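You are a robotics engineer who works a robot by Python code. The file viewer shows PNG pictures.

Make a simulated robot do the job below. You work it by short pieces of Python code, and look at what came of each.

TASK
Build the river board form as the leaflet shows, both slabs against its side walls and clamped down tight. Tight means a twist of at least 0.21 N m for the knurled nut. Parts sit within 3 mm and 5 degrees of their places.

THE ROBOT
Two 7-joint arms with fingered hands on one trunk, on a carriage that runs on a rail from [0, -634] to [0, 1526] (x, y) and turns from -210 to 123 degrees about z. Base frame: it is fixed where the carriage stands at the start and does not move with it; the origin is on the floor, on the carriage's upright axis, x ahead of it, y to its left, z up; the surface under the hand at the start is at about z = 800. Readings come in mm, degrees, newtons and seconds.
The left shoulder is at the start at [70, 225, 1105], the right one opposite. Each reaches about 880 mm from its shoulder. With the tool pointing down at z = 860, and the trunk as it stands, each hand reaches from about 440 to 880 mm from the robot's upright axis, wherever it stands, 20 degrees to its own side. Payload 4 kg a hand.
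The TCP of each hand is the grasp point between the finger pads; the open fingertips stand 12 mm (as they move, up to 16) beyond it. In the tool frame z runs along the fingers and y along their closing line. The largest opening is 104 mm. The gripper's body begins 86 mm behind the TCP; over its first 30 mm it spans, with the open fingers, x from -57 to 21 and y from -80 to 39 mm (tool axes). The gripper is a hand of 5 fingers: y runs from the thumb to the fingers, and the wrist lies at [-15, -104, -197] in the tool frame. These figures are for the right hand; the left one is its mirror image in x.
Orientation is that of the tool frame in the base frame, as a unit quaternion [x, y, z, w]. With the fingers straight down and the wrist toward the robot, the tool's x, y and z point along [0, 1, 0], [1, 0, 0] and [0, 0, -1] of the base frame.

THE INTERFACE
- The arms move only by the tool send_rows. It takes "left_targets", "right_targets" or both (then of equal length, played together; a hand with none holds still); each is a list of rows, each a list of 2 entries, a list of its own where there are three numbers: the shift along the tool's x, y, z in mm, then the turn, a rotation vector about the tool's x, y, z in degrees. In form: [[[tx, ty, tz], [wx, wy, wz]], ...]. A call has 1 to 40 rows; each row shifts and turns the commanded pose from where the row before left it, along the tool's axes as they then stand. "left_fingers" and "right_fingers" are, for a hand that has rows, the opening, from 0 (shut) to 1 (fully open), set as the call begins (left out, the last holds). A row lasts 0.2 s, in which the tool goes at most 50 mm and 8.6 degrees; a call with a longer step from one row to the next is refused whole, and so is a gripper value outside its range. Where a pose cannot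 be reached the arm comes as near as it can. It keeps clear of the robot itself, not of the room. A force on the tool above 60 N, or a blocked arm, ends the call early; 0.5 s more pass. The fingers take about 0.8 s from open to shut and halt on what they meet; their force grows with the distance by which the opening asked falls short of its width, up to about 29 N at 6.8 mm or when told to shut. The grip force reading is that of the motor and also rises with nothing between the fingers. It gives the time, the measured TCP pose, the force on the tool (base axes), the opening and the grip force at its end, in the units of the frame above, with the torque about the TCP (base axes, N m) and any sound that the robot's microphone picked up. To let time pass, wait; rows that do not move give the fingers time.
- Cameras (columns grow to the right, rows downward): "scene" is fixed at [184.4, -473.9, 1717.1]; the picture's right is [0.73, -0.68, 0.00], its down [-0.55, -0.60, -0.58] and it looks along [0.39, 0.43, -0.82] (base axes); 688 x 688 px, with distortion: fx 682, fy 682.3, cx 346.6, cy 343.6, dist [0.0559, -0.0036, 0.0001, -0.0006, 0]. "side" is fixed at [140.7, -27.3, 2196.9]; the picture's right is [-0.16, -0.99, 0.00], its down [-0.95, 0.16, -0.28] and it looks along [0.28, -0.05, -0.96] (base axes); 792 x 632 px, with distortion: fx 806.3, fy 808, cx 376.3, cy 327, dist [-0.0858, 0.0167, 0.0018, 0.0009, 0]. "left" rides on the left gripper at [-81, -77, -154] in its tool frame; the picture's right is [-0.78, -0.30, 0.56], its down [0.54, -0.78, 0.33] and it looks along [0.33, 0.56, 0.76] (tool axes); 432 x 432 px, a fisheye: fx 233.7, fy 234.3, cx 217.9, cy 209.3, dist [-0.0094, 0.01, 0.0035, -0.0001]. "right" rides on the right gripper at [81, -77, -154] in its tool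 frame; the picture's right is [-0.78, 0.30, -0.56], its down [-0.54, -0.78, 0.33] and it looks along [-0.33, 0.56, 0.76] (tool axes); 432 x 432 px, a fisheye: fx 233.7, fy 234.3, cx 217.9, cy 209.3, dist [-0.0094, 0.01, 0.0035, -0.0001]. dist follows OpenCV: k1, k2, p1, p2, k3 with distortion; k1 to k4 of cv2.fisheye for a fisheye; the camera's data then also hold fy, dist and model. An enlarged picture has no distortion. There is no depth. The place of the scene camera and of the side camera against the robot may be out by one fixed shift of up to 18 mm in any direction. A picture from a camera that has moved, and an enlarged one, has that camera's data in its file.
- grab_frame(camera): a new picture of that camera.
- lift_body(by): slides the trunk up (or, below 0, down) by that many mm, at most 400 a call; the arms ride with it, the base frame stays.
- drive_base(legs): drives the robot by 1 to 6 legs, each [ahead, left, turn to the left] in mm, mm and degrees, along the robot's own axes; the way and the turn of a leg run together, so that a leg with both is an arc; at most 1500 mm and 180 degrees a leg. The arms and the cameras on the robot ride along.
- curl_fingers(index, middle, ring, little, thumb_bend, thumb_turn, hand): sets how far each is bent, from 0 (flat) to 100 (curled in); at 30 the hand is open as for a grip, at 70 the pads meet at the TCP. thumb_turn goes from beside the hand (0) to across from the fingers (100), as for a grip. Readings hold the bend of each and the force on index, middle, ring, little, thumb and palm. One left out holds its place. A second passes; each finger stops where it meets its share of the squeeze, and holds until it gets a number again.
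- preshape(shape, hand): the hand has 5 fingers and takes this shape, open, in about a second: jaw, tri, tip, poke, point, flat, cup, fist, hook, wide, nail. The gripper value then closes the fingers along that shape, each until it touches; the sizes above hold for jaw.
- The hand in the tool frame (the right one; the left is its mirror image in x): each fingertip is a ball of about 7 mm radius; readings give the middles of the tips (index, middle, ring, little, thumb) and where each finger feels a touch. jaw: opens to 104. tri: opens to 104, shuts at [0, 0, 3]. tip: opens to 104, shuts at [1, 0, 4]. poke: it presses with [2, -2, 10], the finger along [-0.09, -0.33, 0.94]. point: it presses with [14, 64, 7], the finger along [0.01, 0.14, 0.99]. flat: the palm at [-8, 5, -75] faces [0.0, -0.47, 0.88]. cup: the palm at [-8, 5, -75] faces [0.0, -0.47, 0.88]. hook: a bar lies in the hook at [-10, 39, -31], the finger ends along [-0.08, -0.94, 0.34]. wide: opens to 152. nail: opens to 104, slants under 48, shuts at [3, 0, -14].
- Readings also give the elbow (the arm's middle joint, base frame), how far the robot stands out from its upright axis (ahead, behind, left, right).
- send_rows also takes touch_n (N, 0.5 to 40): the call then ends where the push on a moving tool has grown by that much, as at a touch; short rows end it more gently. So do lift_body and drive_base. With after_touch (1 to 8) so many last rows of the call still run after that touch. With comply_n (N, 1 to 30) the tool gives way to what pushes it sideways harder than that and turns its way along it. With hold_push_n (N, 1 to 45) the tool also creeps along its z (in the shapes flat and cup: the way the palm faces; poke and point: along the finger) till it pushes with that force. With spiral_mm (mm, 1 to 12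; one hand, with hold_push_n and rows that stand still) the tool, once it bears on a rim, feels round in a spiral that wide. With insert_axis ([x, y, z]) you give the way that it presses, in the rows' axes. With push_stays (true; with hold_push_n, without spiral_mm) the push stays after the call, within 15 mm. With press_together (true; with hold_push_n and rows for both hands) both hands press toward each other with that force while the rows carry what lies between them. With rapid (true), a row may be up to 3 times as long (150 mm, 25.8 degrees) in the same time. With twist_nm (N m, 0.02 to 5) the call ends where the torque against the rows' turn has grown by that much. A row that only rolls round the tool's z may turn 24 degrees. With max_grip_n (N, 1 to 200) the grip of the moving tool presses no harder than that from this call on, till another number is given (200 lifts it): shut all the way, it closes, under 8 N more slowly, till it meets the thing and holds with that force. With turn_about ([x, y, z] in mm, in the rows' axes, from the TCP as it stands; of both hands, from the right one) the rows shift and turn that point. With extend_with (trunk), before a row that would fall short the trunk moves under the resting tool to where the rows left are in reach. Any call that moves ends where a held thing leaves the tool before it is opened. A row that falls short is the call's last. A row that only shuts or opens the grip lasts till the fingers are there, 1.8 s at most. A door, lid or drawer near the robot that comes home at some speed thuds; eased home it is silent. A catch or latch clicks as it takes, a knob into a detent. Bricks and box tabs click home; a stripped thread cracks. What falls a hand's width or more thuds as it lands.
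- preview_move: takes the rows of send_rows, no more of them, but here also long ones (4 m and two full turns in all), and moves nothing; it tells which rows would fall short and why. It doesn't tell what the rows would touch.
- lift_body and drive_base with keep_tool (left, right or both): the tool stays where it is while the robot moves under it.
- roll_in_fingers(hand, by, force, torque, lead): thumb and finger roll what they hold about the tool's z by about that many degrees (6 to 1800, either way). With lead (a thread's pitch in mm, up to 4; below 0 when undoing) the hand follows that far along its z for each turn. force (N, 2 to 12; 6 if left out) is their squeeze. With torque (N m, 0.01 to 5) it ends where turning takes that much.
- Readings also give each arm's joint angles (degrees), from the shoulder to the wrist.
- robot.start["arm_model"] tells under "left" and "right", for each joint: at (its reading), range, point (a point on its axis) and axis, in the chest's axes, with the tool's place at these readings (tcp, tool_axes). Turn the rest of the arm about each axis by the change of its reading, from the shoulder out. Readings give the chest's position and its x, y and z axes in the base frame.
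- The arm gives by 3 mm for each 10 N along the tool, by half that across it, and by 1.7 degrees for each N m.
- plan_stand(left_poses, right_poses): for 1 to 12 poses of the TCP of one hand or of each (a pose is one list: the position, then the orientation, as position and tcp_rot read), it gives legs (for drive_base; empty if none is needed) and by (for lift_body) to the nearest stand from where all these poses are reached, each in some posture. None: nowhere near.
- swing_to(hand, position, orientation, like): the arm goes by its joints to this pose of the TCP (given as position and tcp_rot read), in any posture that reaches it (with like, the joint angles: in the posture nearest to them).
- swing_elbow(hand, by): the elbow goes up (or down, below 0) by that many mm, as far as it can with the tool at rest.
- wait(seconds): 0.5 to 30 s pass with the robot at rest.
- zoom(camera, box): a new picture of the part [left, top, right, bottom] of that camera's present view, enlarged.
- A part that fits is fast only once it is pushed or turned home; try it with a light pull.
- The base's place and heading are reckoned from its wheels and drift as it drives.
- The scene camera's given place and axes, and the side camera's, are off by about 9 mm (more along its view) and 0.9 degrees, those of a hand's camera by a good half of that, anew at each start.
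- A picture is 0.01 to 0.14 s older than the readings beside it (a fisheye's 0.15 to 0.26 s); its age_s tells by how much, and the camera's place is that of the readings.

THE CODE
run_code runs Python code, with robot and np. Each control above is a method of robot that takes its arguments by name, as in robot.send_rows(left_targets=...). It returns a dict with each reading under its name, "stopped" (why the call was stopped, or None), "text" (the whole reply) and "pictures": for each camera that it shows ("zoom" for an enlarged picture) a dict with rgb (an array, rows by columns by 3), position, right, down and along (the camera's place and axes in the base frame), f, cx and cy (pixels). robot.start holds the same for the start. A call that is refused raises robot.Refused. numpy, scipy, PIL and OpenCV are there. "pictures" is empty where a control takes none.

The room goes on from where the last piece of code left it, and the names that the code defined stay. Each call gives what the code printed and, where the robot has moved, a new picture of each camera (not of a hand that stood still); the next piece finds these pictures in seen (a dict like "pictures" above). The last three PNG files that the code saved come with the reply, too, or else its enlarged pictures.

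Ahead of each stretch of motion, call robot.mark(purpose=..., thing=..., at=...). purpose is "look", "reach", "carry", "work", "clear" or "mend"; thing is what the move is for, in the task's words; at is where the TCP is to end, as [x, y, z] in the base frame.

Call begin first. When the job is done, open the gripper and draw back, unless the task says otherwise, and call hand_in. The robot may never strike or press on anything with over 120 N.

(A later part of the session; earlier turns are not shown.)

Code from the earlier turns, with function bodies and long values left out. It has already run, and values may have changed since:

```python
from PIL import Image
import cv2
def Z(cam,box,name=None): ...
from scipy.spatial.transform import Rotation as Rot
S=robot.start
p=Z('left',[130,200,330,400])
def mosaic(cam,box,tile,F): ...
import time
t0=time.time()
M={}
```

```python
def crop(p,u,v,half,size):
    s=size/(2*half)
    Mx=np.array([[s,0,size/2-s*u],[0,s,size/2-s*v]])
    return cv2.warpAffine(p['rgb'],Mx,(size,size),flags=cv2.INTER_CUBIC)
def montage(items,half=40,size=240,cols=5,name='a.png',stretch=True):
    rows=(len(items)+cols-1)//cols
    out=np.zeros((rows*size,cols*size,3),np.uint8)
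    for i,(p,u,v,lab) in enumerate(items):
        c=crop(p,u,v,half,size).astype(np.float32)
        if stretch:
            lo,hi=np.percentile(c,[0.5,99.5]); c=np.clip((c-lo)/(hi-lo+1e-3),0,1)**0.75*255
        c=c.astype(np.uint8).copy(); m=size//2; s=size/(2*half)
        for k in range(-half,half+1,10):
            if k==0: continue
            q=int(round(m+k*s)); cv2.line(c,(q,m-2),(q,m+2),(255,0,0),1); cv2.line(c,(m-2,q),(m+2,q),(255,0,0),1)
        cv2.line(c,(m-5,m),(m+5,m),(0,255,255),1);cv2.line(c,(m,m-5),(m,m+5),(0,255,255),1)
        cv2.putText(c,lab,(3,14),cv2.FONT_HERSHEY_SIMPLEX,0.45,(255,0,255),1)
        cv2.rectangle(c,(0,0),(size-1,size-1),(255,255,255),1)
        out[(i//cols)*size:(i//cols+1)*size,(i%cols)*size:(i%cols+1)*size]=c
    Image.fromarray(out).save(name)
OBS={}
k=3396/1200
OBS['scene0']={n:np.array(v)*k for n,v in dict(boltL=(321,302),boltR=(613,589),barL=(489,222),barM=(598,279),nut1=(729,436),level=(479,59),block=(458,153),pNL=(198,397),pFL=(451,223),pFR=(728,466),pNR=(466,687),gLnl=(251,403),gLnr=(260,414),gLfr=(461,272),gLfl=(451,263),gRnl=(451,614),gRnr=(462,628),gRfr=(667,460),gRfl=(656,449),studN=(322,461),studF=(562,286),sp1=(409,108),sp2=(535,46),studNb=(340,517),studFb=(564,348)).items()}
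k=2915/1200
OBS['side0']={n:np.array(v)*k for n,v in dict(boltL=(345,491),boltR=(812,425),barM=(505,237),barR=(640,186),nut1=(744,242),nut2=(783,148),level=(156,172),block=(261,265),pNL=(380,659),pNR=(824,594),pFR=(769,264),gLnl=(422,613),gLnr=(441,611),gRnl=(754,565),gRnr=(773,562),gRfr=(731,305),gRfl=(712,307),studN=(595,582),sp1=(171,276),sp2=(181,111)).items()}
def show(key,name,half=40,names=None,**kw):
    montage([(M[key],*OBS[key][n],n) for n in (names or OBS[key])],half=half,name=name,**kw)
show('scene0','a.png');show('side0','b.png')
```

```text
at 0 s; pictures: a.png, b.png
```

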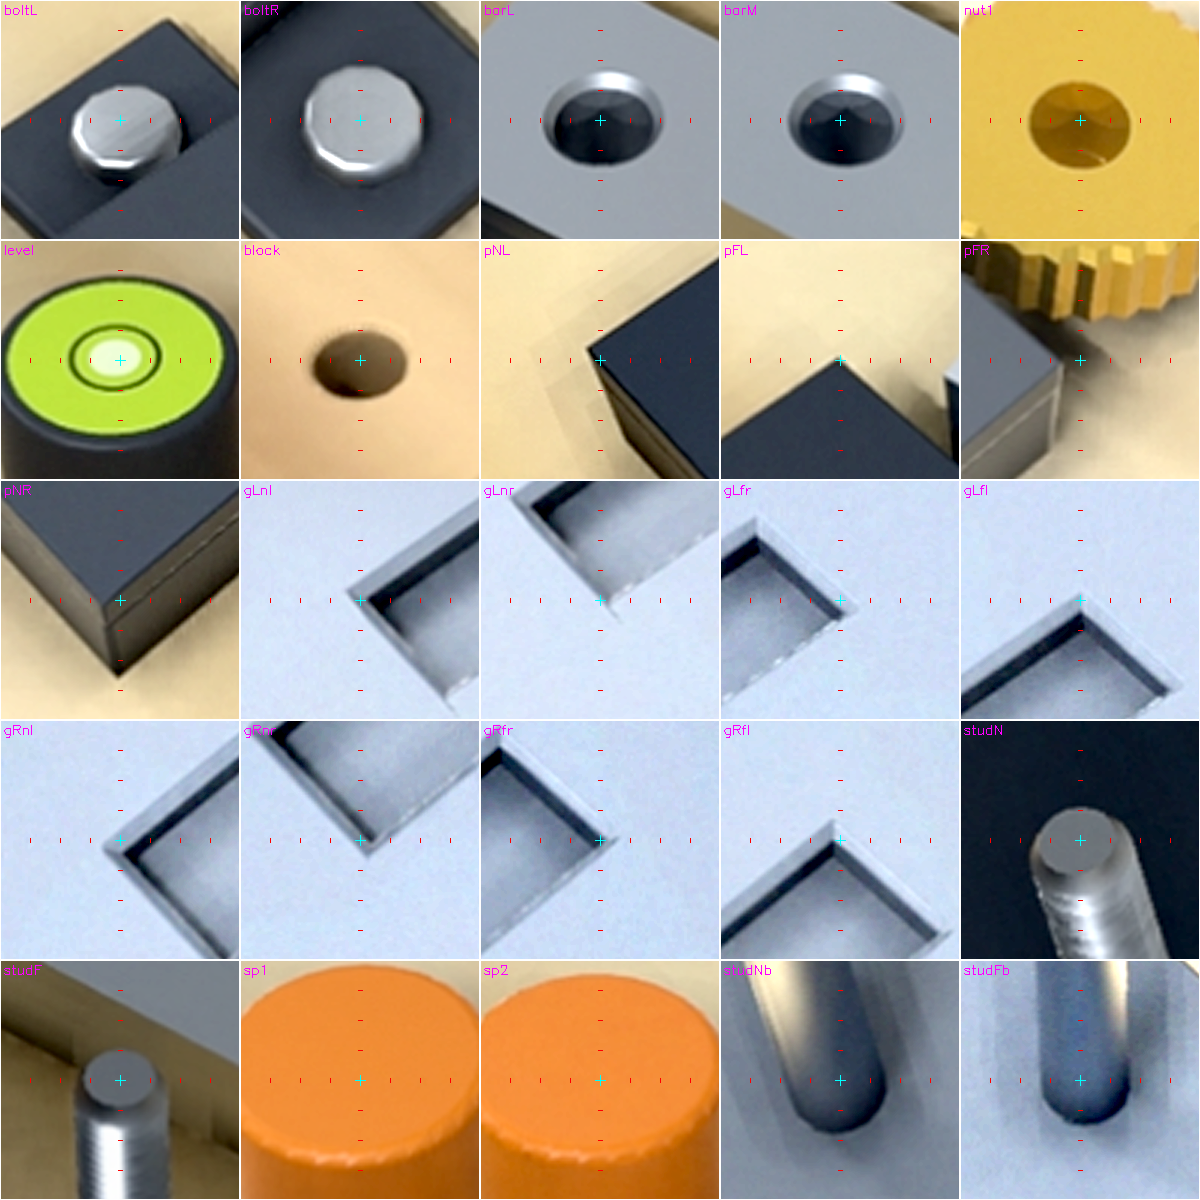

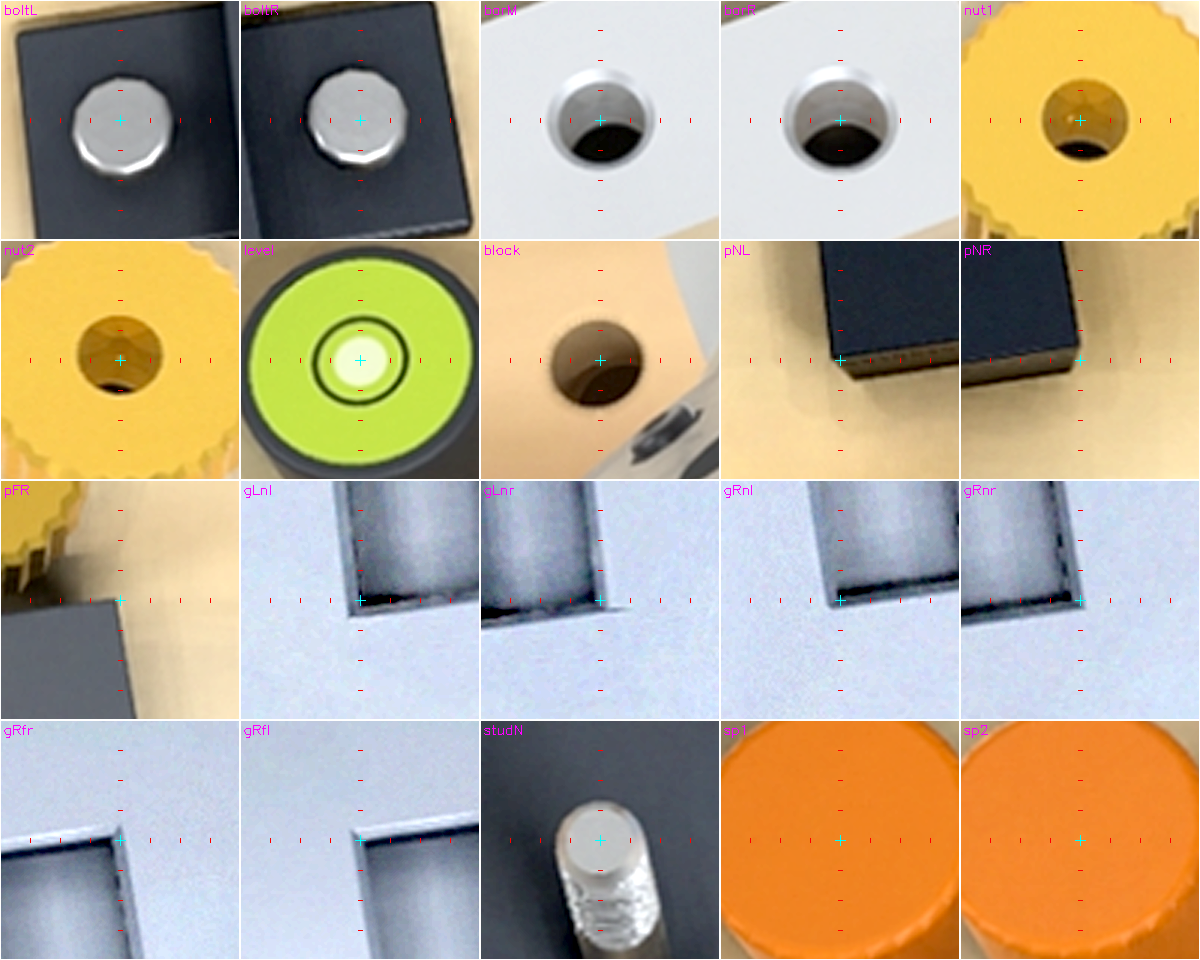

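```python
from scipy.optimize import least_squares
def refine(key,picks,half=40,size=240,cols=5,names=None):
    names=names or list(OBS[key])
    for i,n in enumerate(names):
        if n not in picks: continue
        if picks[n] is None: OBS[key].pop(n); continue
        x,y=picks[n]; cxm=(i%cols)*size+size/2; cym=(i//cols)*size+size/2
        assert abs(x-cxm)<=size/2 and abs(y-cym)<=size/2,(n,x,y)
        OBS[key][n]=OBS[key][n]+np.array([x-cxm,y-cym])*2*half/size
refine('scene0',dict(boltL=(127,124),boltR=(364,121),barL=(603,117),barM=(846,118),nut1=(1080,125),level=(114,358),block=(360,365),pNL=(587,348),pFL=(840,357),pFR=(1063,368),pNR=(104,605),gLnl=(347,592),gLnr=(620,620),gLfr=(860,608),gLfl=(1080,592),gRnl=(103,847),gRnr=(368,857),gRfr=(618,838),gRfl=(833,820),studN=(1077,838),studF=(118,1078),sp1=(356,1062),sp2=(594,1066),studNb=(838,1092),studFb=(1086,1087)))
refine('side0',dict(boltL=(123,125),boltR=(357,115),barM=(601,119),barR=(840,117),nut1=(1085,120),nut2=(120,355),level=(360,361),block=(597,363),pNL=(833,357),pNR=(1081,342),pFR=(116,599),gLnl=(348,617),gLnr=(610,609),gRnl=(829,607),gRnr=(1084,608),gRfr=(121,826),gRfl=(352,830),studN=(600,840),sp1=(837,830),sp2=(1072,835)))
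CAL={c:np.zeros(6) for c in ['scene','side','left','right']}   # shift (cam axes, mm), rotvec (cam axes, rad)
def pose(p,cal=None):
    cal=(cal or CAL)[p['cam']]
    R0=np.array([p['right'],p['down'],p['along']]).T
    U,_,Vt=np.linalg.svd(R0);R0=U@Vt
    return np.array(p['position'])+R0@cal[:3], R0@Rot.from_rotvec(cal[3:]).as_matrix()
def proj(p,X,cal=None):
    o,R=pose(p,cal); c=(np.atleast_2d(X)-o)@R
    if p.get('model')=='fisheye':
        r=np.hypot(c[:,0],c[:,1]); th=np.arctan2(r,c[:,2]); k=p['dist']; td=th*(1+k[0]*th**2+k[1]*th**4+k[2]*th**6+k[3]*th**8)
        uv=np.c_[p['f']*td*c[:,0]/r+p['cx'],p['fy']*td*c[:,1]/r+p['cy']]
    elif p.get('model')=='radial':
        x=c[:,0]/c[:,2];y=c[:,1]/c[:,2];r2=x*x+y*y;k=p['dist'];g=1+k[0]*r2+k[1]*r2**2+k[4]*r2**3
        uv=np.c_[p['f']*(x*g+2*k[2]*x*y+k[3]*(r2+2*x*x))+p['cx'],p['fy']*(y*g+k[2]*(r2+2*y*y)+2*k[3]*x*y)+p['cy']]
    else: uv=np.c_[p['f']*c[:,0]/c[:,2]+p['cx'],p['f']*c[:,1]/c[:,2]+p['cy']]
    return uv[0] if np.ndim(X)==1 else uv
def ray(p,uv,cal=None):
    o,R=pose(p,cal)
    if p.get('model')=='fisheye':
        x=(uv[0]-p['cx'])/p['f'];y=(uv[1]-p['cy'])/p['fy'];td=np.hypot(x,y);th=td;k=p['dist']
        for _ in range(20): th=td/(1+k[0]*th**2+k[1]*th**4+k[2]*th**6+k[3]*th**8)
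        d=np.array([np.sin(th)*x/td,np.sin(th)*y/td,np.cos(th)])
    elif p.get('model')=='radial':
        K=np.array([[p['f'],0,p['cx']],[0,p['fy'],p['cy']],[0,0,1]]);q=cv2.undistortPoints(np.array([[uv]],float),K,np.array(p['dist']))[0,0];d=np.r_[q,1]
    else: d=np.array([(uv[0]-p['cx'])/p['f'],(uv[1]-p['cy'])/p['f'],1])
    d=R@d; return o,d/np.linalg.norm(d)
def onz(p,uv,z):
    o,d=ray(p,uv); return o+d*(z-o[2])/d[2]
def tri(pairs):
    A=np.zeros((3,3));b=np.zeros(3);rs=[ray(p,uv) for p,uv in pairs]
    for o,d in rs: P=np.eye(3)-np.outer(d,d);A+=P;b+=P@o
    X=np.linalg.solve(A,b); return X,[np.linalg.norm(np.cross(X-o,d)) for o,d in rs]
np.set_printoptions(precision=2,suppress=True,linewidth=160)
PT={}
for n in OBS['scene0']:
    if n in OBS['side0']:
        X,e=tri([(M[k],OBS[k][n]) for k in ['scene0','side0']]);PT[n]=X;print(n,X,np.round(e,1))
```

```text
boltL [495.99 183.45 805.58] [6.7 6.7]
boltR [ 493.53 -154.55  804.26] [3.8 3.8]
barM [665.58  44.68 818.09] [5.9 5.9]
nut1 [ 633.31 -128.67  820.8 ] [4.3 4.3]
level [751.93 291.93 827.68] [8.5 8.5]
block [671.52 224.71 817.13] [7.6 7.6]
pNL [372.54 172.41 811.16] [6.5 6.5]
pFR [ 615.4  -143.43  816.25] [4.1 4.1]
pNR [ 370.84 -141.51  809.96] [3.8 3.8]
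gLnl [398.14 140.45 811.25] [6.2 6.2]
gLnr [398.44 125.3  808.37] [6.1 6.1]
gRnl [396.59 -94.78 810.8 ] [4.2 4.2]
gRnr [ 396.32 -109.79  810.79] [4. 4.]
gRfr [ 589.54 -111.37  816.69] [4.4 4.4]
gRfl [589.96 -96.48 816.61] [4.5 4.5]
studN [386.73  13.89 893.08] [5.1 5.1]
sp1 [670.35 287.9  828.09] [8.1 8.1]
sp2 [797.57 269.6  830.7 ] [8. 8.]
at 0 s; pictures: none, as the robot has not moved
```

```python
RAW={}
def raw(cam):
    p=dict(robot.grab_frame(camera=cam)['pictures'][cam]); p['cam']=cam; return p
def zoom_at(praw,X,half):
    u,v=proj(praw,X); h,w=praw['rgb'].shape[:2]
    if not(0<=u<w and 0<=v<h): return None
    u=np.clip(u,half,w-half);v=np.clip(v,half,h-half)
    p=dict(Z(praw['cam'],[u-half,v-half,u+half,v+half]));p['cam']=praw['cam'];return p
PT['barL']=onz(M['scene0'],OBS['scene0']['barL'],818);PT['pFL']=onz(M['scene0'],OBS['scene0']['pFL'],816)
PT['studF']=onz(M['scene0'],OBS['scene0']['studF'],899)
PT['barR']=onz(M['side0'],OBS['side0']['barR'],818);PT['nut2']=onz(M['side0'],OBS['side0']['nut2'],822)
HV={}  # key -> {name:(pic,uv)}
def handview(key,cam,names,zh=30,half=60,out='a.png',size=240,cols=5):
    pr=raw(cam);RAW[key]=pr;HV[key]={}
    for n in names:
        p=zoom_at(pr,PT[n],zh)
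        if p is None: continue
        HV[key][n]=[p,proj(p,PT[n])]
    montage([(p,*uv,n) for n,(p,uv) in HV[key].items()],half=half,name=out,size=size,cols=cols)
    print(key,list(HV[key]))
handview('L0','left',['boltL','boltR','barL','barM','barR','nut1','nut2','level','block','pNL','pNR','pFR','pFL','studN','studF'],half=100,out='a.png')
handview('R0','right',['boltR','barM','barR','nut1','nut2','pNR','pFR','studF','gRnl','gRfr','level','sp1'],half=100,out='b.png')
```

```text
L0 ['boltL', 'boltR', 'barL', 'barM', 'barR', 'nut1', 'nut2', 'level', 'block', 'pNL', 'pFR', 'pFL', 'studN', 'studF']
R0 ['boltR', 'barM', 'barR', 'nut1', 'nut2', 'pFR', 'studF', 'gRfr']
at 0 s; pictures: a.png, b.png
```

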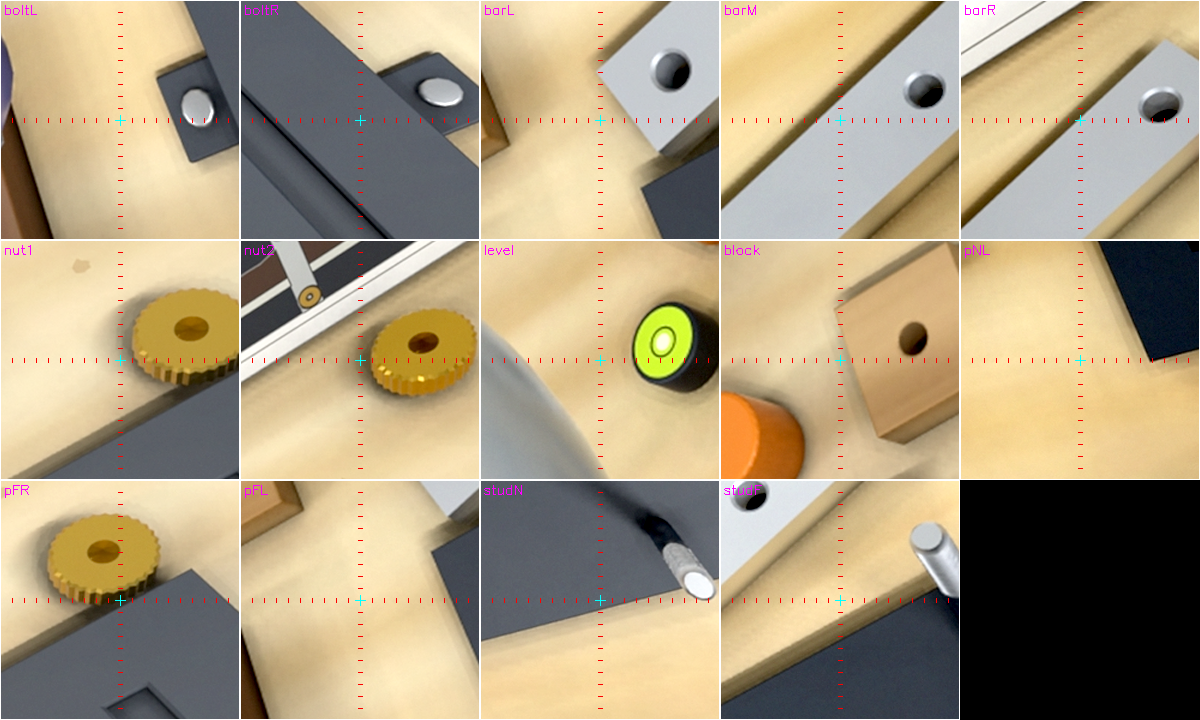

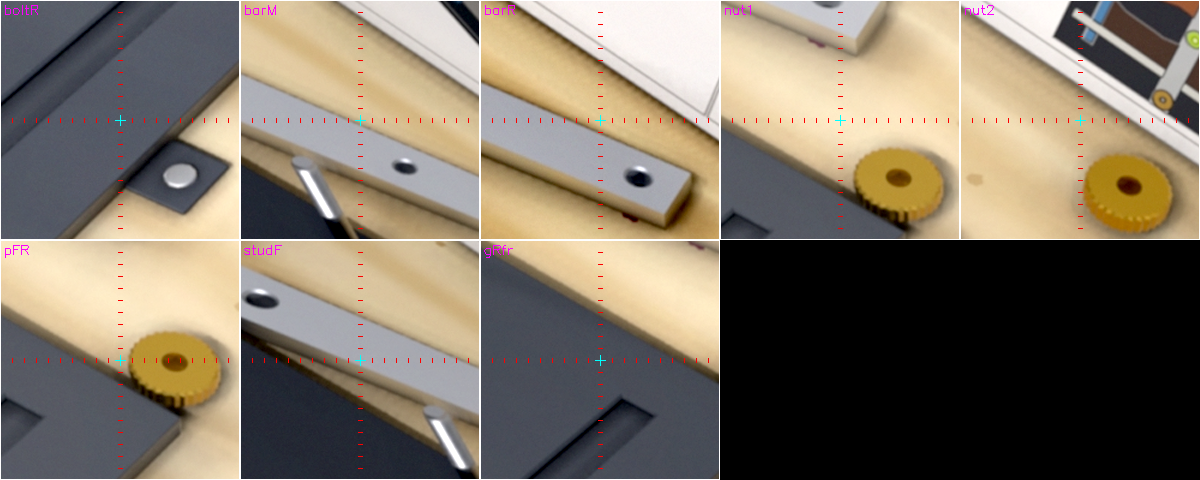

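```python
def hrefine(key,picks,half=100,size=240,cols=5):
    for i,n in enumerate(list(HV[key])):
        if picks.get(n) is None: HV[key].pop(n); continue
        x,y=picks[n]; cxm=(i%cols)*size+size/2; cym=(i//cols)*size+size/2
        assert abs(x-cxm)<=size/2 and abs(y-cym)<=size/2,(n,x,y)
        HV[key][n][1]=HV[key][n][1]+np.array([x-cxm,y-cym])*2*half/size
hrefine('L0',dict(boltL=(197,107),boltR=(440,92),barL=(670,69),barM=(923,89),barR=(1160,103),nut1=(191,328),nut2=(423,343),level=(663,341),block=(913,338),pNL=(1152,361),pFR=(191,569),pFL=(432,552),studN=(698,585),studF=(927,537)))
hrefine('R0',dict(boltR=(180,175),barM=(404,165),barR=(638,175),nut1=(898,177),nut2=(1128,185),pFR=(181,424),studF=(433,412),gRfr=(657,414)))
KNOWN={}   # name -> (X, sigma)
SAMEZ=[['pNL','pNR','pFL','pFR','gLnl','gLfr','gLfl','gRnl','gRnr','gRfr','gRfl','studNb','studFb'],['boltL','boltR'],['barL','barM','barR'],['nut1','nut2'],['studN','studF'],['sp1','sp2']]
VERT=[('studN','studNb'),('studF','studFb')]
SKIP={('scene0','gLnr'),('side0','gLnr')}
def allobs():
    L=[]
    for k in OBS:
        for n,uv in OBS[k].items():
            if (k,n) not in SKIP: L.append((k,n,M[k],uv))
    for k in HV:
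        for n,(p,uv) in HV[k].items():
            if (k,n) not in SKIP: L.append((k,n,p,uv))
    return L
def bundle(verbose=True):
    L=allobs(); names=sorted({o[1] for o in L}); cams=list(CAL); hk=[k for k in HV if HV[k] and list(HV[k].values())[0][0]['cam'] in('left','right')]
    for k,n,p,uv in L:
        if n not in PT: PT[n]=KNOWN[n][0] if n in KNOWN else onz(p,uv,815)
    idx={n:i for i,n in enumerate(names)}
    pre=[]
    for k,n,p,uv in L:
        o0,R0=pose(p,{p['cam']:np.zeros(6)}); d=R0.T@ray(p,uv,{p['cam']:np.zeros(6)})[1]
        e1=np.cross(d,[0,1,0]);e1/=np.linalg.norm(e1);e2=np.cross(d,e1)
        pre.append((cams.index(p['cam']),hk.index(k) if k in hk else -1,idx[n],o0,R0,e1,e2))
    ci=np.array([a[0] for a in pre]);hi=np.array([a[1] for a in pre]);pi=np.array([a[2] for a in pre])
    O=np.array([a[3] for a in pre]);R0=np.array([a[4] for a in pre]);E1=np.array([a[5] for a in pre]);E2=np.array([a[6] for a in pre])
    nh=len(hk)
    def un(x): return x[:24].reshape(4,6),x[24:24+6*nh].reshape(nh,6),x[24+6*nh:].reshape(-1,3)
    def err(x):
        C,H,P=un(x); H=np.vstack([H,np.zeros(6)]); c=C[ci]+H[hi]
        q=np.einsum('nji,nj->ni',R0,P[pi]-O)-c[:,:3]
        q=Rot.from_rotvec(c[:,3:]).inv().apply(q)
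        return np.c_[(q*E1).sum(1),(q*E2).sum(1)]
    def res(x):
        C,H,P=un(x); r=[err(x).ravel()/0.35]
        r+=[C[:2,:3].ravel()/14,C[:2,3:].ravel()/np.radians(0.7),C[2:,:3].ravel()/3.5,C[2:,3:].ravel()/np.radians(0.4)]
        r+=[H[:,:3].ravel()/0.4,H[:,3:].ravel()/np.radians(0.08)]
        for g in SAMEZ:
            z=np.array([P[idx[n],2] for n in g if n in idx])
            if len(z)>1: r.append((z-z.mean())/0.15)
        for a,b in VERT:
            if a in idx and b in idx: r.append((P[idx[a],:2]-P[idx[b],:2])/0.3)
        for n,(X,s) in KNOWN.items():
            if n in idx: r.append((P[idx[n]]-X)/s)
        r.append((P-P0).ravel()/300)
        return np.concatenate(r)
    P0=np.array([PT[n] for n in names])
    x0=np.r_[np.concatenate([CAL[c] for c in cams]),np.zeros(6*nh),P0.ravel()]
    sc=np.r_[np.tile([1,1,1,1e-3,1e-3,1e-3],4+nh),np.ones(P0.size)]
    s=least_squares(res,x0,x_scale=sc)
    s=least_squares(res,s.x,x_scale=sc,loss='soft_l1',f_scale=2)
    C,H,P=un(s.x); cov=np.linalg.inv(s.jac.T@s.jac); sd=np.sqrt(np.diag(cov))[24+6*nh:].reshape(-1,3)
    for i,c in enumerate(cams): CAL[c]=C[i].copy(); print(c,C[i,:3],np.degrees(C[i,3:]))
    for n in names: PT[n]=P[idx[n]].copy()
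    e=np.linalg.norm(err(s.x),axis=1); print('rms',np.sqrt((e**2).mean()),[(L[i][0],L[i][1],round(e[i],1)) for i in np.argsort(-e)[:6]])
    for k,h in zip(hk,H): 
        if verbose>1: print(k,h[:3],np.degrees(h[3:]))
    if verbose:
        for n in names: print(n,PT[n],sd[idx[n]])
bundle()
```

```text
scene [ 14.2   11.7  -11.49] [-0.39  0.22  0.3 ]
side [10.61  4.53  3.91] [-0.09  0.73 -0.77]
left [-0.09  2.13 -3.29] [0.26 0.71 0.  ]
right [-1.13 -3.63  2.72] [-0.18 -0.07 -0.03]
rms 0.29963981753599245 [('R0', 'pFR', np.float64(2.1)), ('side0', 'pFR', np.float64(0.3)), ('L0', 'pNL', np.float64(0.3)), ('L0', 'pFR', np.float64(0.3)), ('side0', 'sp2', np.float64(0.3)), ('R0', 'gRfr', np.float64(0.3))]
barL [633.57 119.92 815.15] [4.09 4.28 6.62]
barM [658.42  16.48 815.15] [4.16 3.58 6.62]
barR [683.64 -87.19 815.17] [4.31 3.19 6.62]
block [663.5  195.61 813.73] [4.41 4.96 6.66]
boltL [487.62 153.13 806.39] [3.44 4.46 6.6 ]
boltR [ 486.18 -183.04  806.39] [3.18 2.91 6.6 ]
gLfl [584.13 109.14 814.81] [3.79 4.17 6.51]
gLfr [584.26  94.   814.81] [3.77 4.06 6.51]
gLnl [390.02 109.56 814.8 ] [3.26 4.07 6.51]
gRfl [ 583.31 -124.55  814.82] [3.6  2.98 6.51]
gRfr [ 583.09 -139.29  814.83] [3.59 2.96 6.51]
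gRnl [ 389.16 -123.86  814.81] [3.08 2.88 6.51]
gRnr [ 388.94 -138.77  814.81] [3.08 2.87 6.51]
level [744.13 263.25 822.21] [5.12 5.65 6.61]
nut1 [ 626.96 -156.53  818.72] [3.86 3.01 6.52]
nut2 [ 696.43 -196.42  818.72] [4.4  3.16 6.52]
pFL [610.   140.47 814.82] [3.96 4.43 6.51]
pFR [ 608.67 -171.63  814.77] [3.76 3.   6.51]
pNL [364.41 141.02 814.82] [3.36 4.32 6.51]
pNR [ 363.57 -170.42  814.81] [3.12 2.88 6.51]
sp1 [662.09 258.56 824.4 ] [4.49 5.51 6.56]
sp2 [790.17 241.49 824.39] [5.48 5.52 6.56]
studF [593.14 -15.21 894.49] [3.64 3.3  5.73]
studFb [593.31 -15.19 814.84] [3.66 3.31 6.51]
studN [379.82 -14.54 894.5 ] [3.09 3.19 5.73]
studNb [379.83 -14.57 814.81] [3.11 3.21 6.51]
at 0 s; pictures: none, as the robot has not moved
```

```python
ST=dict(robot.start)
def TP(h,st=None):
    st=st or ST
    return np.array(st[h+'_position'],float),Rot.from_quat(st[h+'_tcp_rot'])
def tips(h,st=None):
    st=st or ST
    p,R=TP(h,st); return p+R.apply(np.array(st[h+'_fingertips'],float))
RAW['scene']=raw('scene');RAW['side']=raw('side')
def overlay(p,pts=(),balls=(),lines=(),scale=1,col=(255,0,0)):
    im=cv2.resize(p['rgb'],None,fx=scale,fy=scale,interpolation=cv2.INTER_CUBIC) if scale!=1 else p['rgb'].copy()
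    T=lambda uv:tuple(np.round(((np.array(uv)+0.5)*scale-0.5)*16).astype(int).tolist())
    for X in pts:
        u=proj(p,X); cv2.circle(im,T(u),32,col,-1,cv2.LINE_AA,4)
    for X,r in balls:
        o,R=pose(p); d=X-o; d/=np.linalg.norm(d); a=np.cross(d,[0.1,0.2,1]);a/=np.linalg.norm(a);b=np.cross(d,a)
        t=np.linspace(0,2*np.pi,40); uv=proj(p,X+r*(np.outer(np.cos(t),a)+np.outer(np.sin(t),b)))
        cv2.polylines(im,[np.array([T(u) for u in uv],np.int32)],False,(0,255,0),1,cv2.LINE_AA,4)
    for L in lines:
        uv=proj(p,np.array(L,float)); cv2.polylines(im,[np.array([T(u) for u in uv],np.int32)],False,col,1,cv2.LINE_AA,4)
    return im
tl=tips('left');tr=tips('right')
ims=[]
for cam,X,T in [('scene',tl[4],tl),('scene',tl[1],tl),('side',tr[4],tr),('side',tr[0],tr)]:
    p=zoom_at(RAW[cam],X,30); im=overlay(p,balls=[(t,7) for t in T]); ims.append(cv2.resize(im[:632,(im.shape[1]-632)//2:(im.shape[1]-632)//2+632],(500,500)))
Image.fromarray(np.vstack([np.hstack(ims[:2]),np.hstack(ims[2:])])).save('a.png')
ims=[]
for cam,T in [('left',tl),('right',tr)]:
    pr=raw(cam)
    row=[]
    for X in [T[4],T[0]]:
        p=zoom_at(pr,X,45); row.append(overlay(p,balls=[(t,7) for t in T]))
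    ims.append(np.hstack(row))
Image.fromarray(np.vstack(ims)).save('b.png')
```

```text
at 0 s; pictures: a.png, b.png
```

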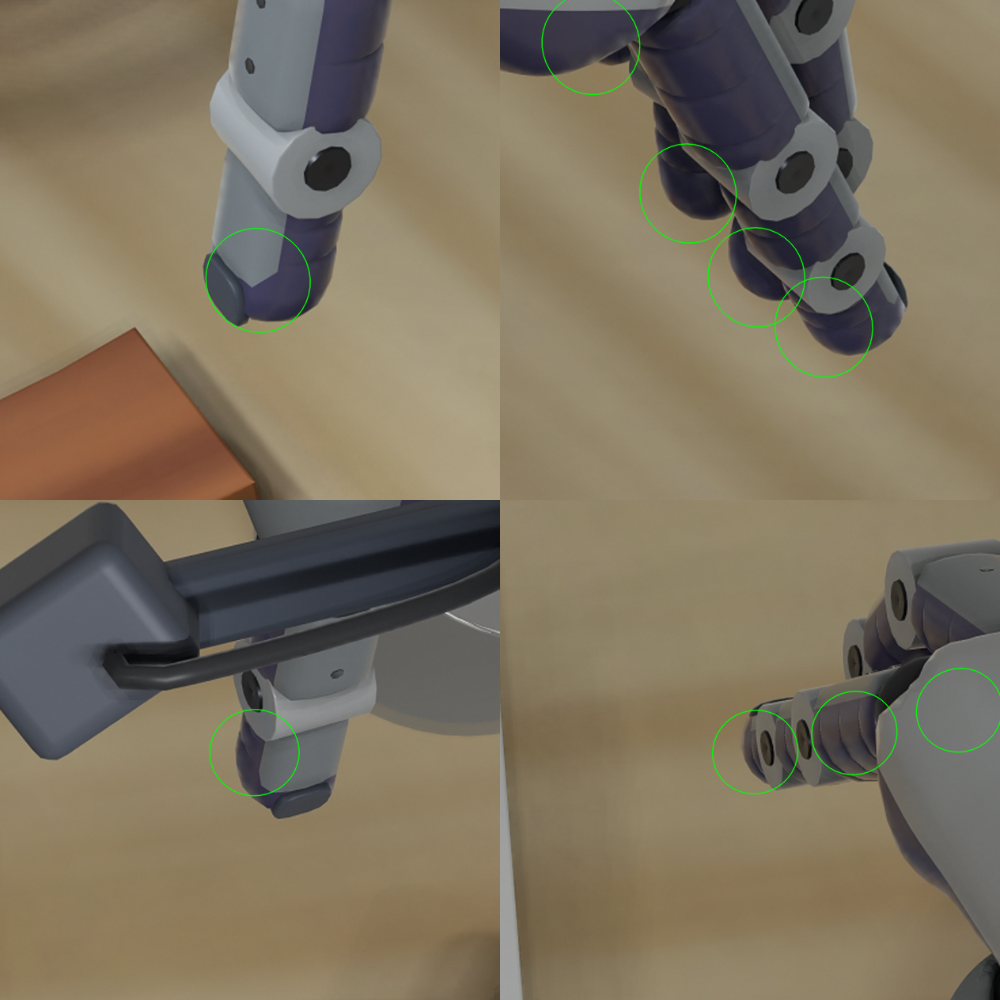

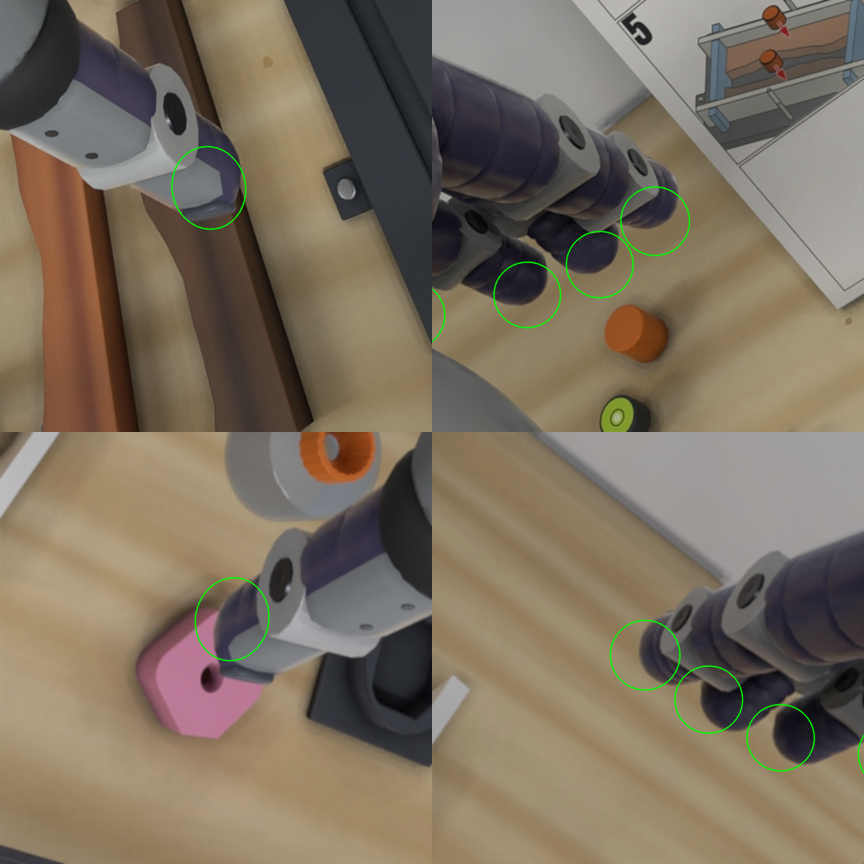

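```python
nomR=np.array([[6.2,58.2,3],[-11.2,59,4.1],[-28,59.6,0.1],[-42.8,57,-19],[0,-59.2,1.8]]);nomL=nomR*[-1,1,1]
pL,RL=TP('left');pR,RR=TP('right');tlN=pL+RL.apply(nomL);trN=pR+RR.apply(nomR)
for i,n in enumerate(['i','m','r','l','t']):
    KNOWN['tl0'+n]=(tlN[i],1.0);KNOWN['tr0'+n]=(trN[i],1.0)
s=632/500
p1=zoom_at(RAW['scene'],tl[4],30);p2=zoom_at(RAW['scene'],tl[1],30);p3=zoom_at(RAW['side'],tr[4],30);p4=zoom_at(RAW['side'],tr[0],30)
HV['sc_t0']={'tl0t':[p1,np.array([272*s+28,270*s])],'tl0i':[p2,np.array([351*s+28,305*s])],'tl0m':[p2,np.array([278*s+28,252*s])],'tl0r':[p2,np.array([206*s+28,171*s])]}
HV['si_t0']={'tr0t':[p3,np.array([285*s+80,268*s])],'tr0i':[p4,np.array([284*s+80,245*s])]}
a=zoom_at(RAW['L0'],tl[4],45);b=zoom_at(RAW['L0'],tl[0],45)
HV['L0'].update({'tl0t':[a,np.array([203.,178])],'tl0i':[b,np.array([216.,192])],'tl0m':[b,np.array([155.,242])],'tl0r':[b,np.array([84.,274])]})
a=zoom_at(RAW['R0'],tr[4],45);b=zoom_at(RAW['R0'],tr[0],45)
HV['R0'].update({'tr0t':[a,np.array([253.,208])],'tr0i':[b,np.array([240.,220])],'tr0m':[b,np.array([301.,267])],'tr0r':[b,np.array([373.,301])]})
HV['R0'].pop('pFR')
bundle()
```

```text
scene [15.23 11.51 -4.88] [-0.44 -0.01  0.01]
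side [11.51  2.12 10.62] [-0.27  0.59 -1.13]
left [1.79 5.45 0.07] [ 0.03  0.53 -0.24]
right [-5.44 -2.73  6.09] [ 0.06 -0.24 -0.17]
rms 0.152117027703151 [('L0', 'pNL', np.float64(0.4)), ('sc_t0', 'tl0t', np.float64(0.3)), ('side0', 'sp2', np.float64(0.3)), ('scene0', 'sp2', np.float64(0.3)), ('L0', 'tl0t', np.float64(0.3)), ('R0', 'studF', np.float64(0.3))]
barL [630.8  122.79 811.87] [1.17 1.22 1.84]
barM [656.26  19.83 811.87] [1.15 0.95 1.83]
barR [682.   -83.4  811.88] [1.22 0.81 1.83]
block [660.17 198.51 810.37] [1.34 1.42 2.03]
boltL [485.07 154.97 803.27] [1.03 1.33 1.8 ]
boltR [ 485.77 -180.2   803.26] [0.97 0.78 1.79]
gLfl [581.39 111.47 812.05] [1.15 1.25 1.71]
gLfr [581.62  96.39 812.05] [1.13 1.21 1.71]
gLnl [388.02 110.82 812.03] [0.96 1.27 1.71]
gRfl [ 582.13 -121.31  812.05] [1.06 0.76 1.71]
gRfr [ 581.93 -136.08  812.05] [1.05 0.73 1.71]
gRnl [ 388.69 -121.89  812.04] [0.91 0.87 1.71]
gRnr [ 388.57 -136.76  812.05] [0.92 0.86 1.71]
level [740.11 266.48 818.82] [1.55 1.61 2.03]
nut1 [ 626.05 -152.85  815.12] [1.11 0.74 1.83]
nut2 [ 695.51 -192.24  815.11] [1.32 0.76 1.84]
pFL [606.97 142.88 812.05] [1.17 1.26 1.71]
pFR [ 607.81 -167.75  812.02] [1.12 0.76 1.71]
pNL [362.31 141.97 812.05] [1.   1.35 1.71]
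pNR [ 363.49 -168.48  812.05] [0.95 0.88 1.71]
sp1 [658.4  261.32 820.92] [1.37 1.56 1.99]
sp2 [786.11 245.05 820.92] [1.63 1.57 1.99]
studF [591.21 -12.41 891.43] [0.96 0.82 1.48]
studFb [591.37 -12.37 812.07] [1.01 0.86 1.71]
studN [378.8  -13.03 891.46] [0.8  0.92 1.48]
studNb [378.75 -13.03 812.04] [0.84 0.97 1.71]
tl0i [ 593.74   62.05 1110.51] [0.66 0.64 0.77]
tl0m [ 594.44   79.87 1108.6 ] [0.67 0.66 0.74]
tl0r [ 595.08   96.29 1112.8 ] [0.68 0.7  0.74]
tl0t [ 475.84   68.58 1110.13] [0.6  0.72 0.83]
tr0i [ 540.74 -390.96 1164.43] [0.71 0.61 0.8 ]
tr0m [ 541.3  -408.22 1163.29] [0.77 0.67 0.8 ]
tr0r [ 542.03 -424.83 1167.28] [0.78 0.72 0.79]
tr0t [ 421.06 -397.31 1165.51] [0.75 0.69 0.9 ]
at 0 s; pictures: 110_zoom.png, 111_zoom.png, 112_zoom.png
```

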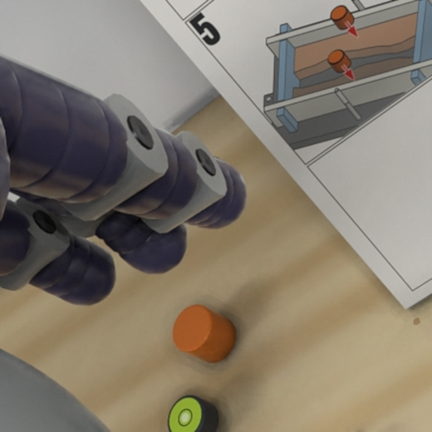

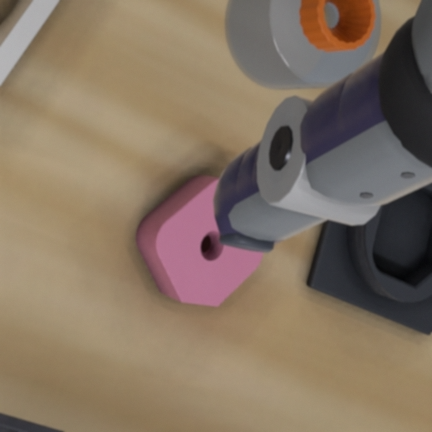

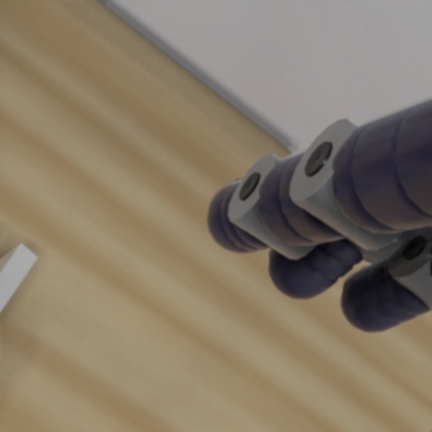

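```python
k=2915/1200
W=dict(b1f=(880,262),b1n=(922,490),b2f=(936,255),b2n=(978,483),w1f=(975,192),w1n=(1045,545),w2f=(1106,90),w2n=(1132,432))
montage([(M['side0'],u*k,v*k,n) for n,(u,v) in W.items()],half=100,size=400,cols=4,name='a.png',stretch=False)
WC={n:(u*k,v*k) for n,(u,v) in W.items()}
k=3396/1200
W2=dict(b1n=(610,700),b2n=(655,745),w1n=(632,855),w2f=(1125,630),pNR=(466,687),rack=(670,690),sp1=(409,116),level=(479,66))
WC2={n:(u*k,v*k) for n,(u,v) in W2.items()}
montage([(M['scene0'],u*k,v*k,n) for n,(u,v) in W2.items()],half=125,size=400,cols=4,name='b.png',stretch=False)
```

```text
at 0 s; pictures: a.png, b.png
```

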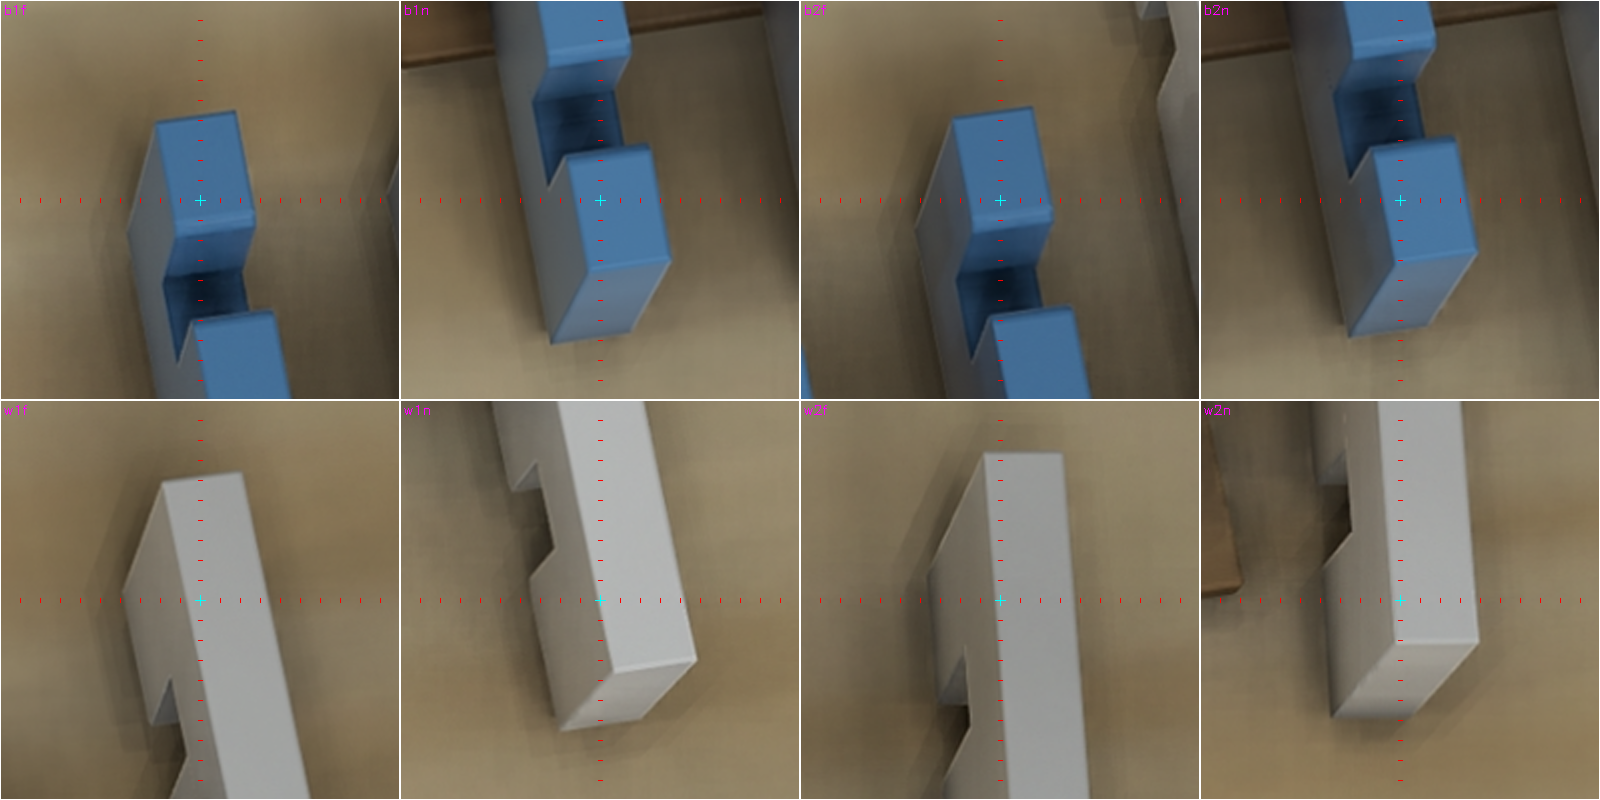

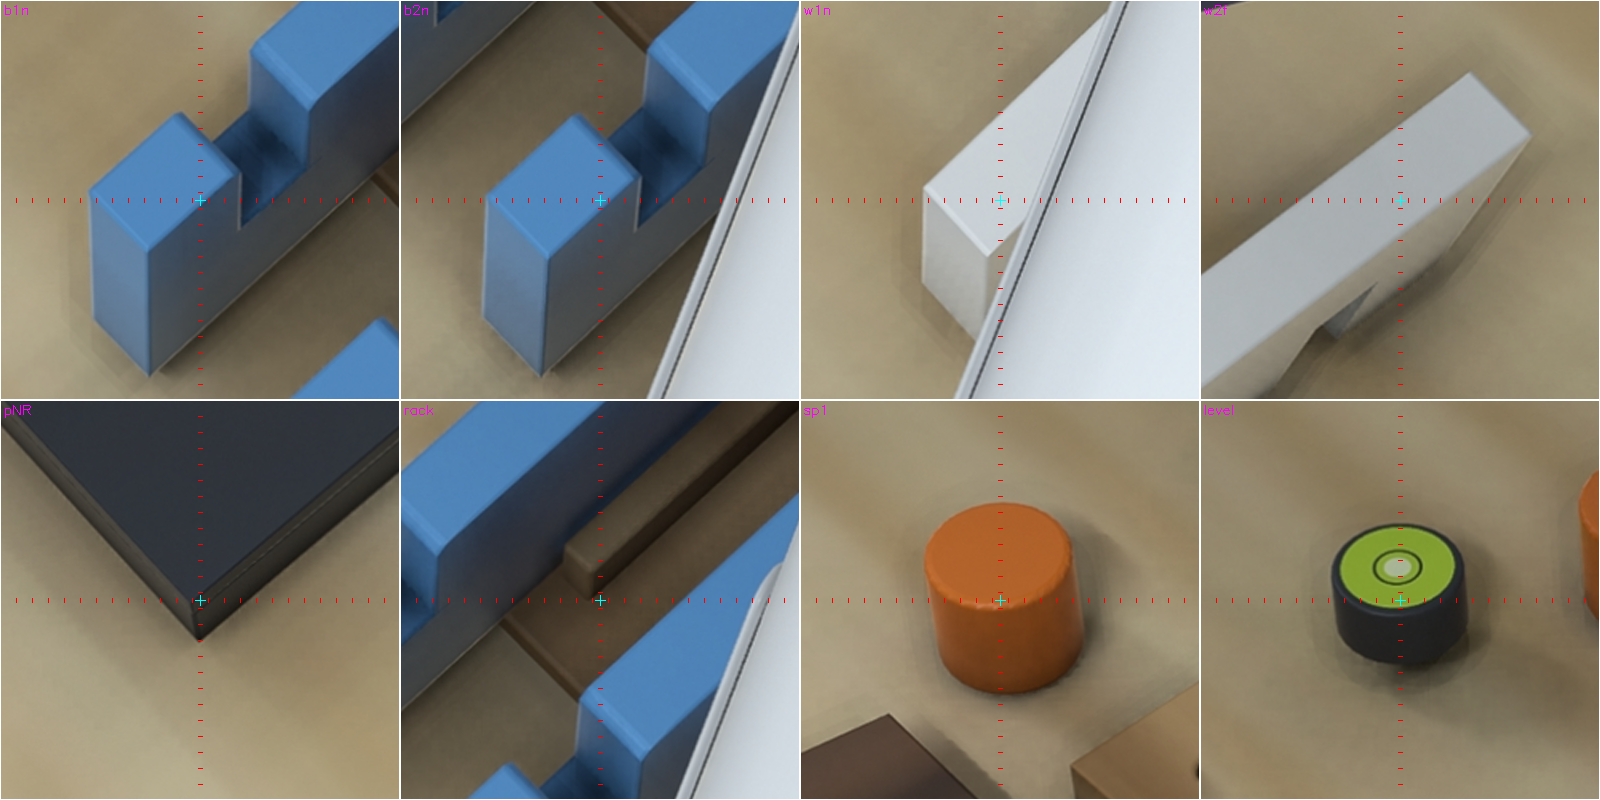

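```python
def mp(C,n,x,y,half,size=400,cols=4):
    i=list(C).index(n); return np.array(C[n])+np.array([x-((i%cols)*size+size/2),y-((i//cols)*size+size/2)])*2*half/size
si=lambda n,x,y:(M['side0'],mp(WC,n,x,y,100))
sc=lambda n,x,y:(M['scene0'],mp(WC2,n,x,y,125))
def vert(pu,X):
    o,d=ray(*pu); t=np.dot(X[:2]-o[:2],d[:2])/np.dot(d[:2],d[:2]); return o+t*d
for lab,a,b in [('b1 nl top',si('b1n',589,271),sc('b1n',88,191)),('b1 nr top',si('b1n',671,260),sc('b1n',147,251)),('b1 nl bot',si('b1n',551,344),sc('b1n',93,319)),('b1 nr bot',si('b1n',632,331),sc('b1n',150,377)),
 ('b2 nl top',si('b2n',1395,264),sc('b2n',486,196)),('b2 nr top',si('b2n',1477,253),sc('b2n',547,256)),('b2 nl bot',si('b2n',1349,337),sc('b2n',483,318)),
 ('w1 nl top',si('w1n',614,672),sc('w1n',923,187)),('w1 nr top',si('w1n',697,660),sc('w1n',987,256)),('w1 nl bot',si('w1n',560,731),sc('w1n',922,281)),
 ('w2 fl top',si('w2f',984,453),sc('w2f',1470,72)),('w2 fr top',si('w2f',1063,453),sc('w2f',1532,134))]:
    print(lab,*tri([a,b]))
print('table',vert(sc('pNR',200,641),PT['pNR']))
X=PT['sp1'];print('sp1 bottom',vert(sc('sp1',1010,642),X))
zb=844.5;zw=838.5
```

```text
b1 nl top [ 406.57 -239.36  852.6 ] [np.float64(0.12970582834430688), np.float64(0.12970582834423436)]
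b1 nr top [ 406.59 -251.13  852.6 ] [np.float64(0.01088377270158716), np.float64(0.01088377270166984)]
b1 nl bot [ 406.69 -239.41  803.09] [np.float64(0.018614798695240055), np.float64(0.018614798695162228)]
b1 nr bot [ 406.77 -251.38  803.66] [np.float64(0.010833162110300927), np.float64(0.010833162110193915)]
b2 nl top [ 406.8  -279.4   852.33] [np.float64(0.07168742193579491), np.float64(0.07168742193580915)]
b2 nr top [ 406.75 -291.08  853.06] [np.float64(0.14403280847598077), np.float64(0.14403280847609584)]
b2 nl bot [ 406.97 -279.64  802.89] [np.float64(0.04185937307382494), np.float64(0.041859373073535676)]
w1 nl top [ 356.76 -319.79  848.91] [np.float64(0.05855874335272939), np.float64(0.05855874335274696)]
w1 nr top [ 356.83 -331.73  848.79] [np.float64(0.011437523720377266), np.float64(0.011437523720277174)]
w1 nl bot [ 356.82 -319.8   803.98] [np.float64(0.07575466784562335), np.float64(0.07575466784544065)]
w2 fl top [ 719.99 -434.38  842.31] [np.float64(0.24575518436475866), np.float64(0.24575518436482277)]
w2 fr top [ 718.07 -446.16  842.9 ] [np.float64(0.2778326634145617), np.float64(0.2778326634146179)]
table [ 363.47 -168.46  797.21]
sp1 bottom [658.07 261.52 797.29]
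at 0 s; pictures: none, as the robot has not moved
```

```python
zb=852.6;zw1=848.7;zw2=842.4
G={}
for lab,a,z in [('b1fl',si('b1f',155,122),zb),('b1fr',si('b1f',236,111),zb),('b1nl',si('b1n',589,271),zb),('b1nr',si('b1n',671,260),zb),
 ('b2fl',si('b2f',952,118),zb),('b2fr',si('b2f',1033,107),zb),('b2nl',si('b2n',1395,264),zb),('b2nr',si('b2n',1477,253),zb),
 ('w1fl',si('w1f',162,482),zw1),('w1fr',si('w1f',243,472),zw1),('w1nl',si('w1n',614,672),zw1),('w1nr',si('w1n',697,660),zw1),
 ('w2fl',si('w2f',984,453),zw2),('w2fr',si('w2f',1063,453),zw2),('w2nl',si('w2n',1396,645),zw2),('w2nr',si('w2n',1479,643),zw2)]:
    G[lab]=onz(*a,z);print(lab,G[lab])
def ony(pu,y):
    o,d=ray(*pu); return o+d*(y-o[1])/d[1]
def onplane(pu,P,n):
    o,d=ray(*pu); return o+d*np.dot(P-o,n)/np.dot(d,n)
print('b1 notch far: ',[ony(si('b1f',*q),-239.3) for q in [(176,236),(163,281),(178,364),(192,320)]])
print('b1 notch near: ',[ony(si('b1n',*q),-239.3) for q in [(547,67),(533,101),(548,189),(566,156)]])
print('b1 notch near sc: ',[ony(sc('b1n',*q),-251.2) for q in [(240,175),(240,229),(305,168),(308,112)]])
print('w1 notch near: ',[ony(si('w1n',*q),-319.8) for q in [(512,492),(537,461),(554,548),(529,579)]])
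print('w1 notch far: ',[ony(si('w1f',*q),-319.5) for q in [(152,725),(171,678),(187,755),(122,593)]])
k=3396/1200
im=M['scene0']['rgb'][int(80*k):int(330*k),int(30*k):int(430*k)]
print(int(80*k),int(30*k),im.shape)
Image.fromarray((255*(im/255.)**0.7).astype(np.uint8)).save('a.png')
k=2915/1200
im=M['side0']['rgb'][int(370*k):int(703*k),0:int(300*k)]
print(int(370*k));Image.fromarray((255*(im/255.)**0.7).astype(np.uint8)).save('b.png')
```

```text
b1fl [ 596.9  -238.06  852.6 ]
b1fr [ 596.88 -250.11  852.6 ]
b1nl [ 406.7  -239.38  852.6 ]
b1nr [ 406.58 -251.13  852.6 ]
b2fl [ 597.07 -278.17  852.6 ]
b2fr [ 597.05 -290.26  852.6 ]
b2nl [ 406.82 -279.36  852.6 ]
b2nr [ 406.69 -291.15  852.6 ]
w1fl [ 647.36 -317.88  848.7 ]
w1fr [ 647.21 -330.13  848.7 ]
w1nl [ 356.86 -319.84  848.7 ]
w1nr [ 356.83 -331.75  848.7 ]
w2fl [ 719.71 -434.22  842.4 ]
w2fr [ 718.01 -446.16  842.4 ]
w2nl [ 431.75 -395.16  842.4 ]
w2nr [ 430.31 -407.06  842.4 ]
b1 notch far:  [array([ 581.71, -239.3 ,  844.55]), array([ 581.9 , -239.3 ,  823.63]), array([ 568.76, -239.3 ,  823.59]), array([ 568.33, -239.3 ,  845.25])]
b1 notch near:  [array([ 437.58, -239.3 ,  848.61]), array([ 437.19, -239.3 ,  829.36]), array([ 424.27, -239.3 ,  828.43]), array([ 423.84, -239.3 ,  851.24])]
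b1 notch near sc:  [array([ 423.95, -251.2 ,  850.32]), array([ 424.19, -251.2 ,  829.68]), array([ 436.73, -251.2 ,  830.79]), array([ 436.83, -251.2 ,  851.24])]
w1 notch near:  [array([ 392.56, -319.8 ,  803.27]), array([ 392.51, -319.8 ,  825.11]), array([ 379.68, -319.8 ,  824.96]), array([ 379.54, -319.8 ,  803.17])]
w1 notch far:  [array([ 627.31, -319.5 ,  798.57]), array([ 626.99, -319.5 ,  819.49]), array([ 614.26, -319.5 ,  820.06]), array([ 650.36, -319.5 ,  795.52])]
226 84 (707, 1132, 3)
898
at 0 s; pictures: a.png, b.png
```

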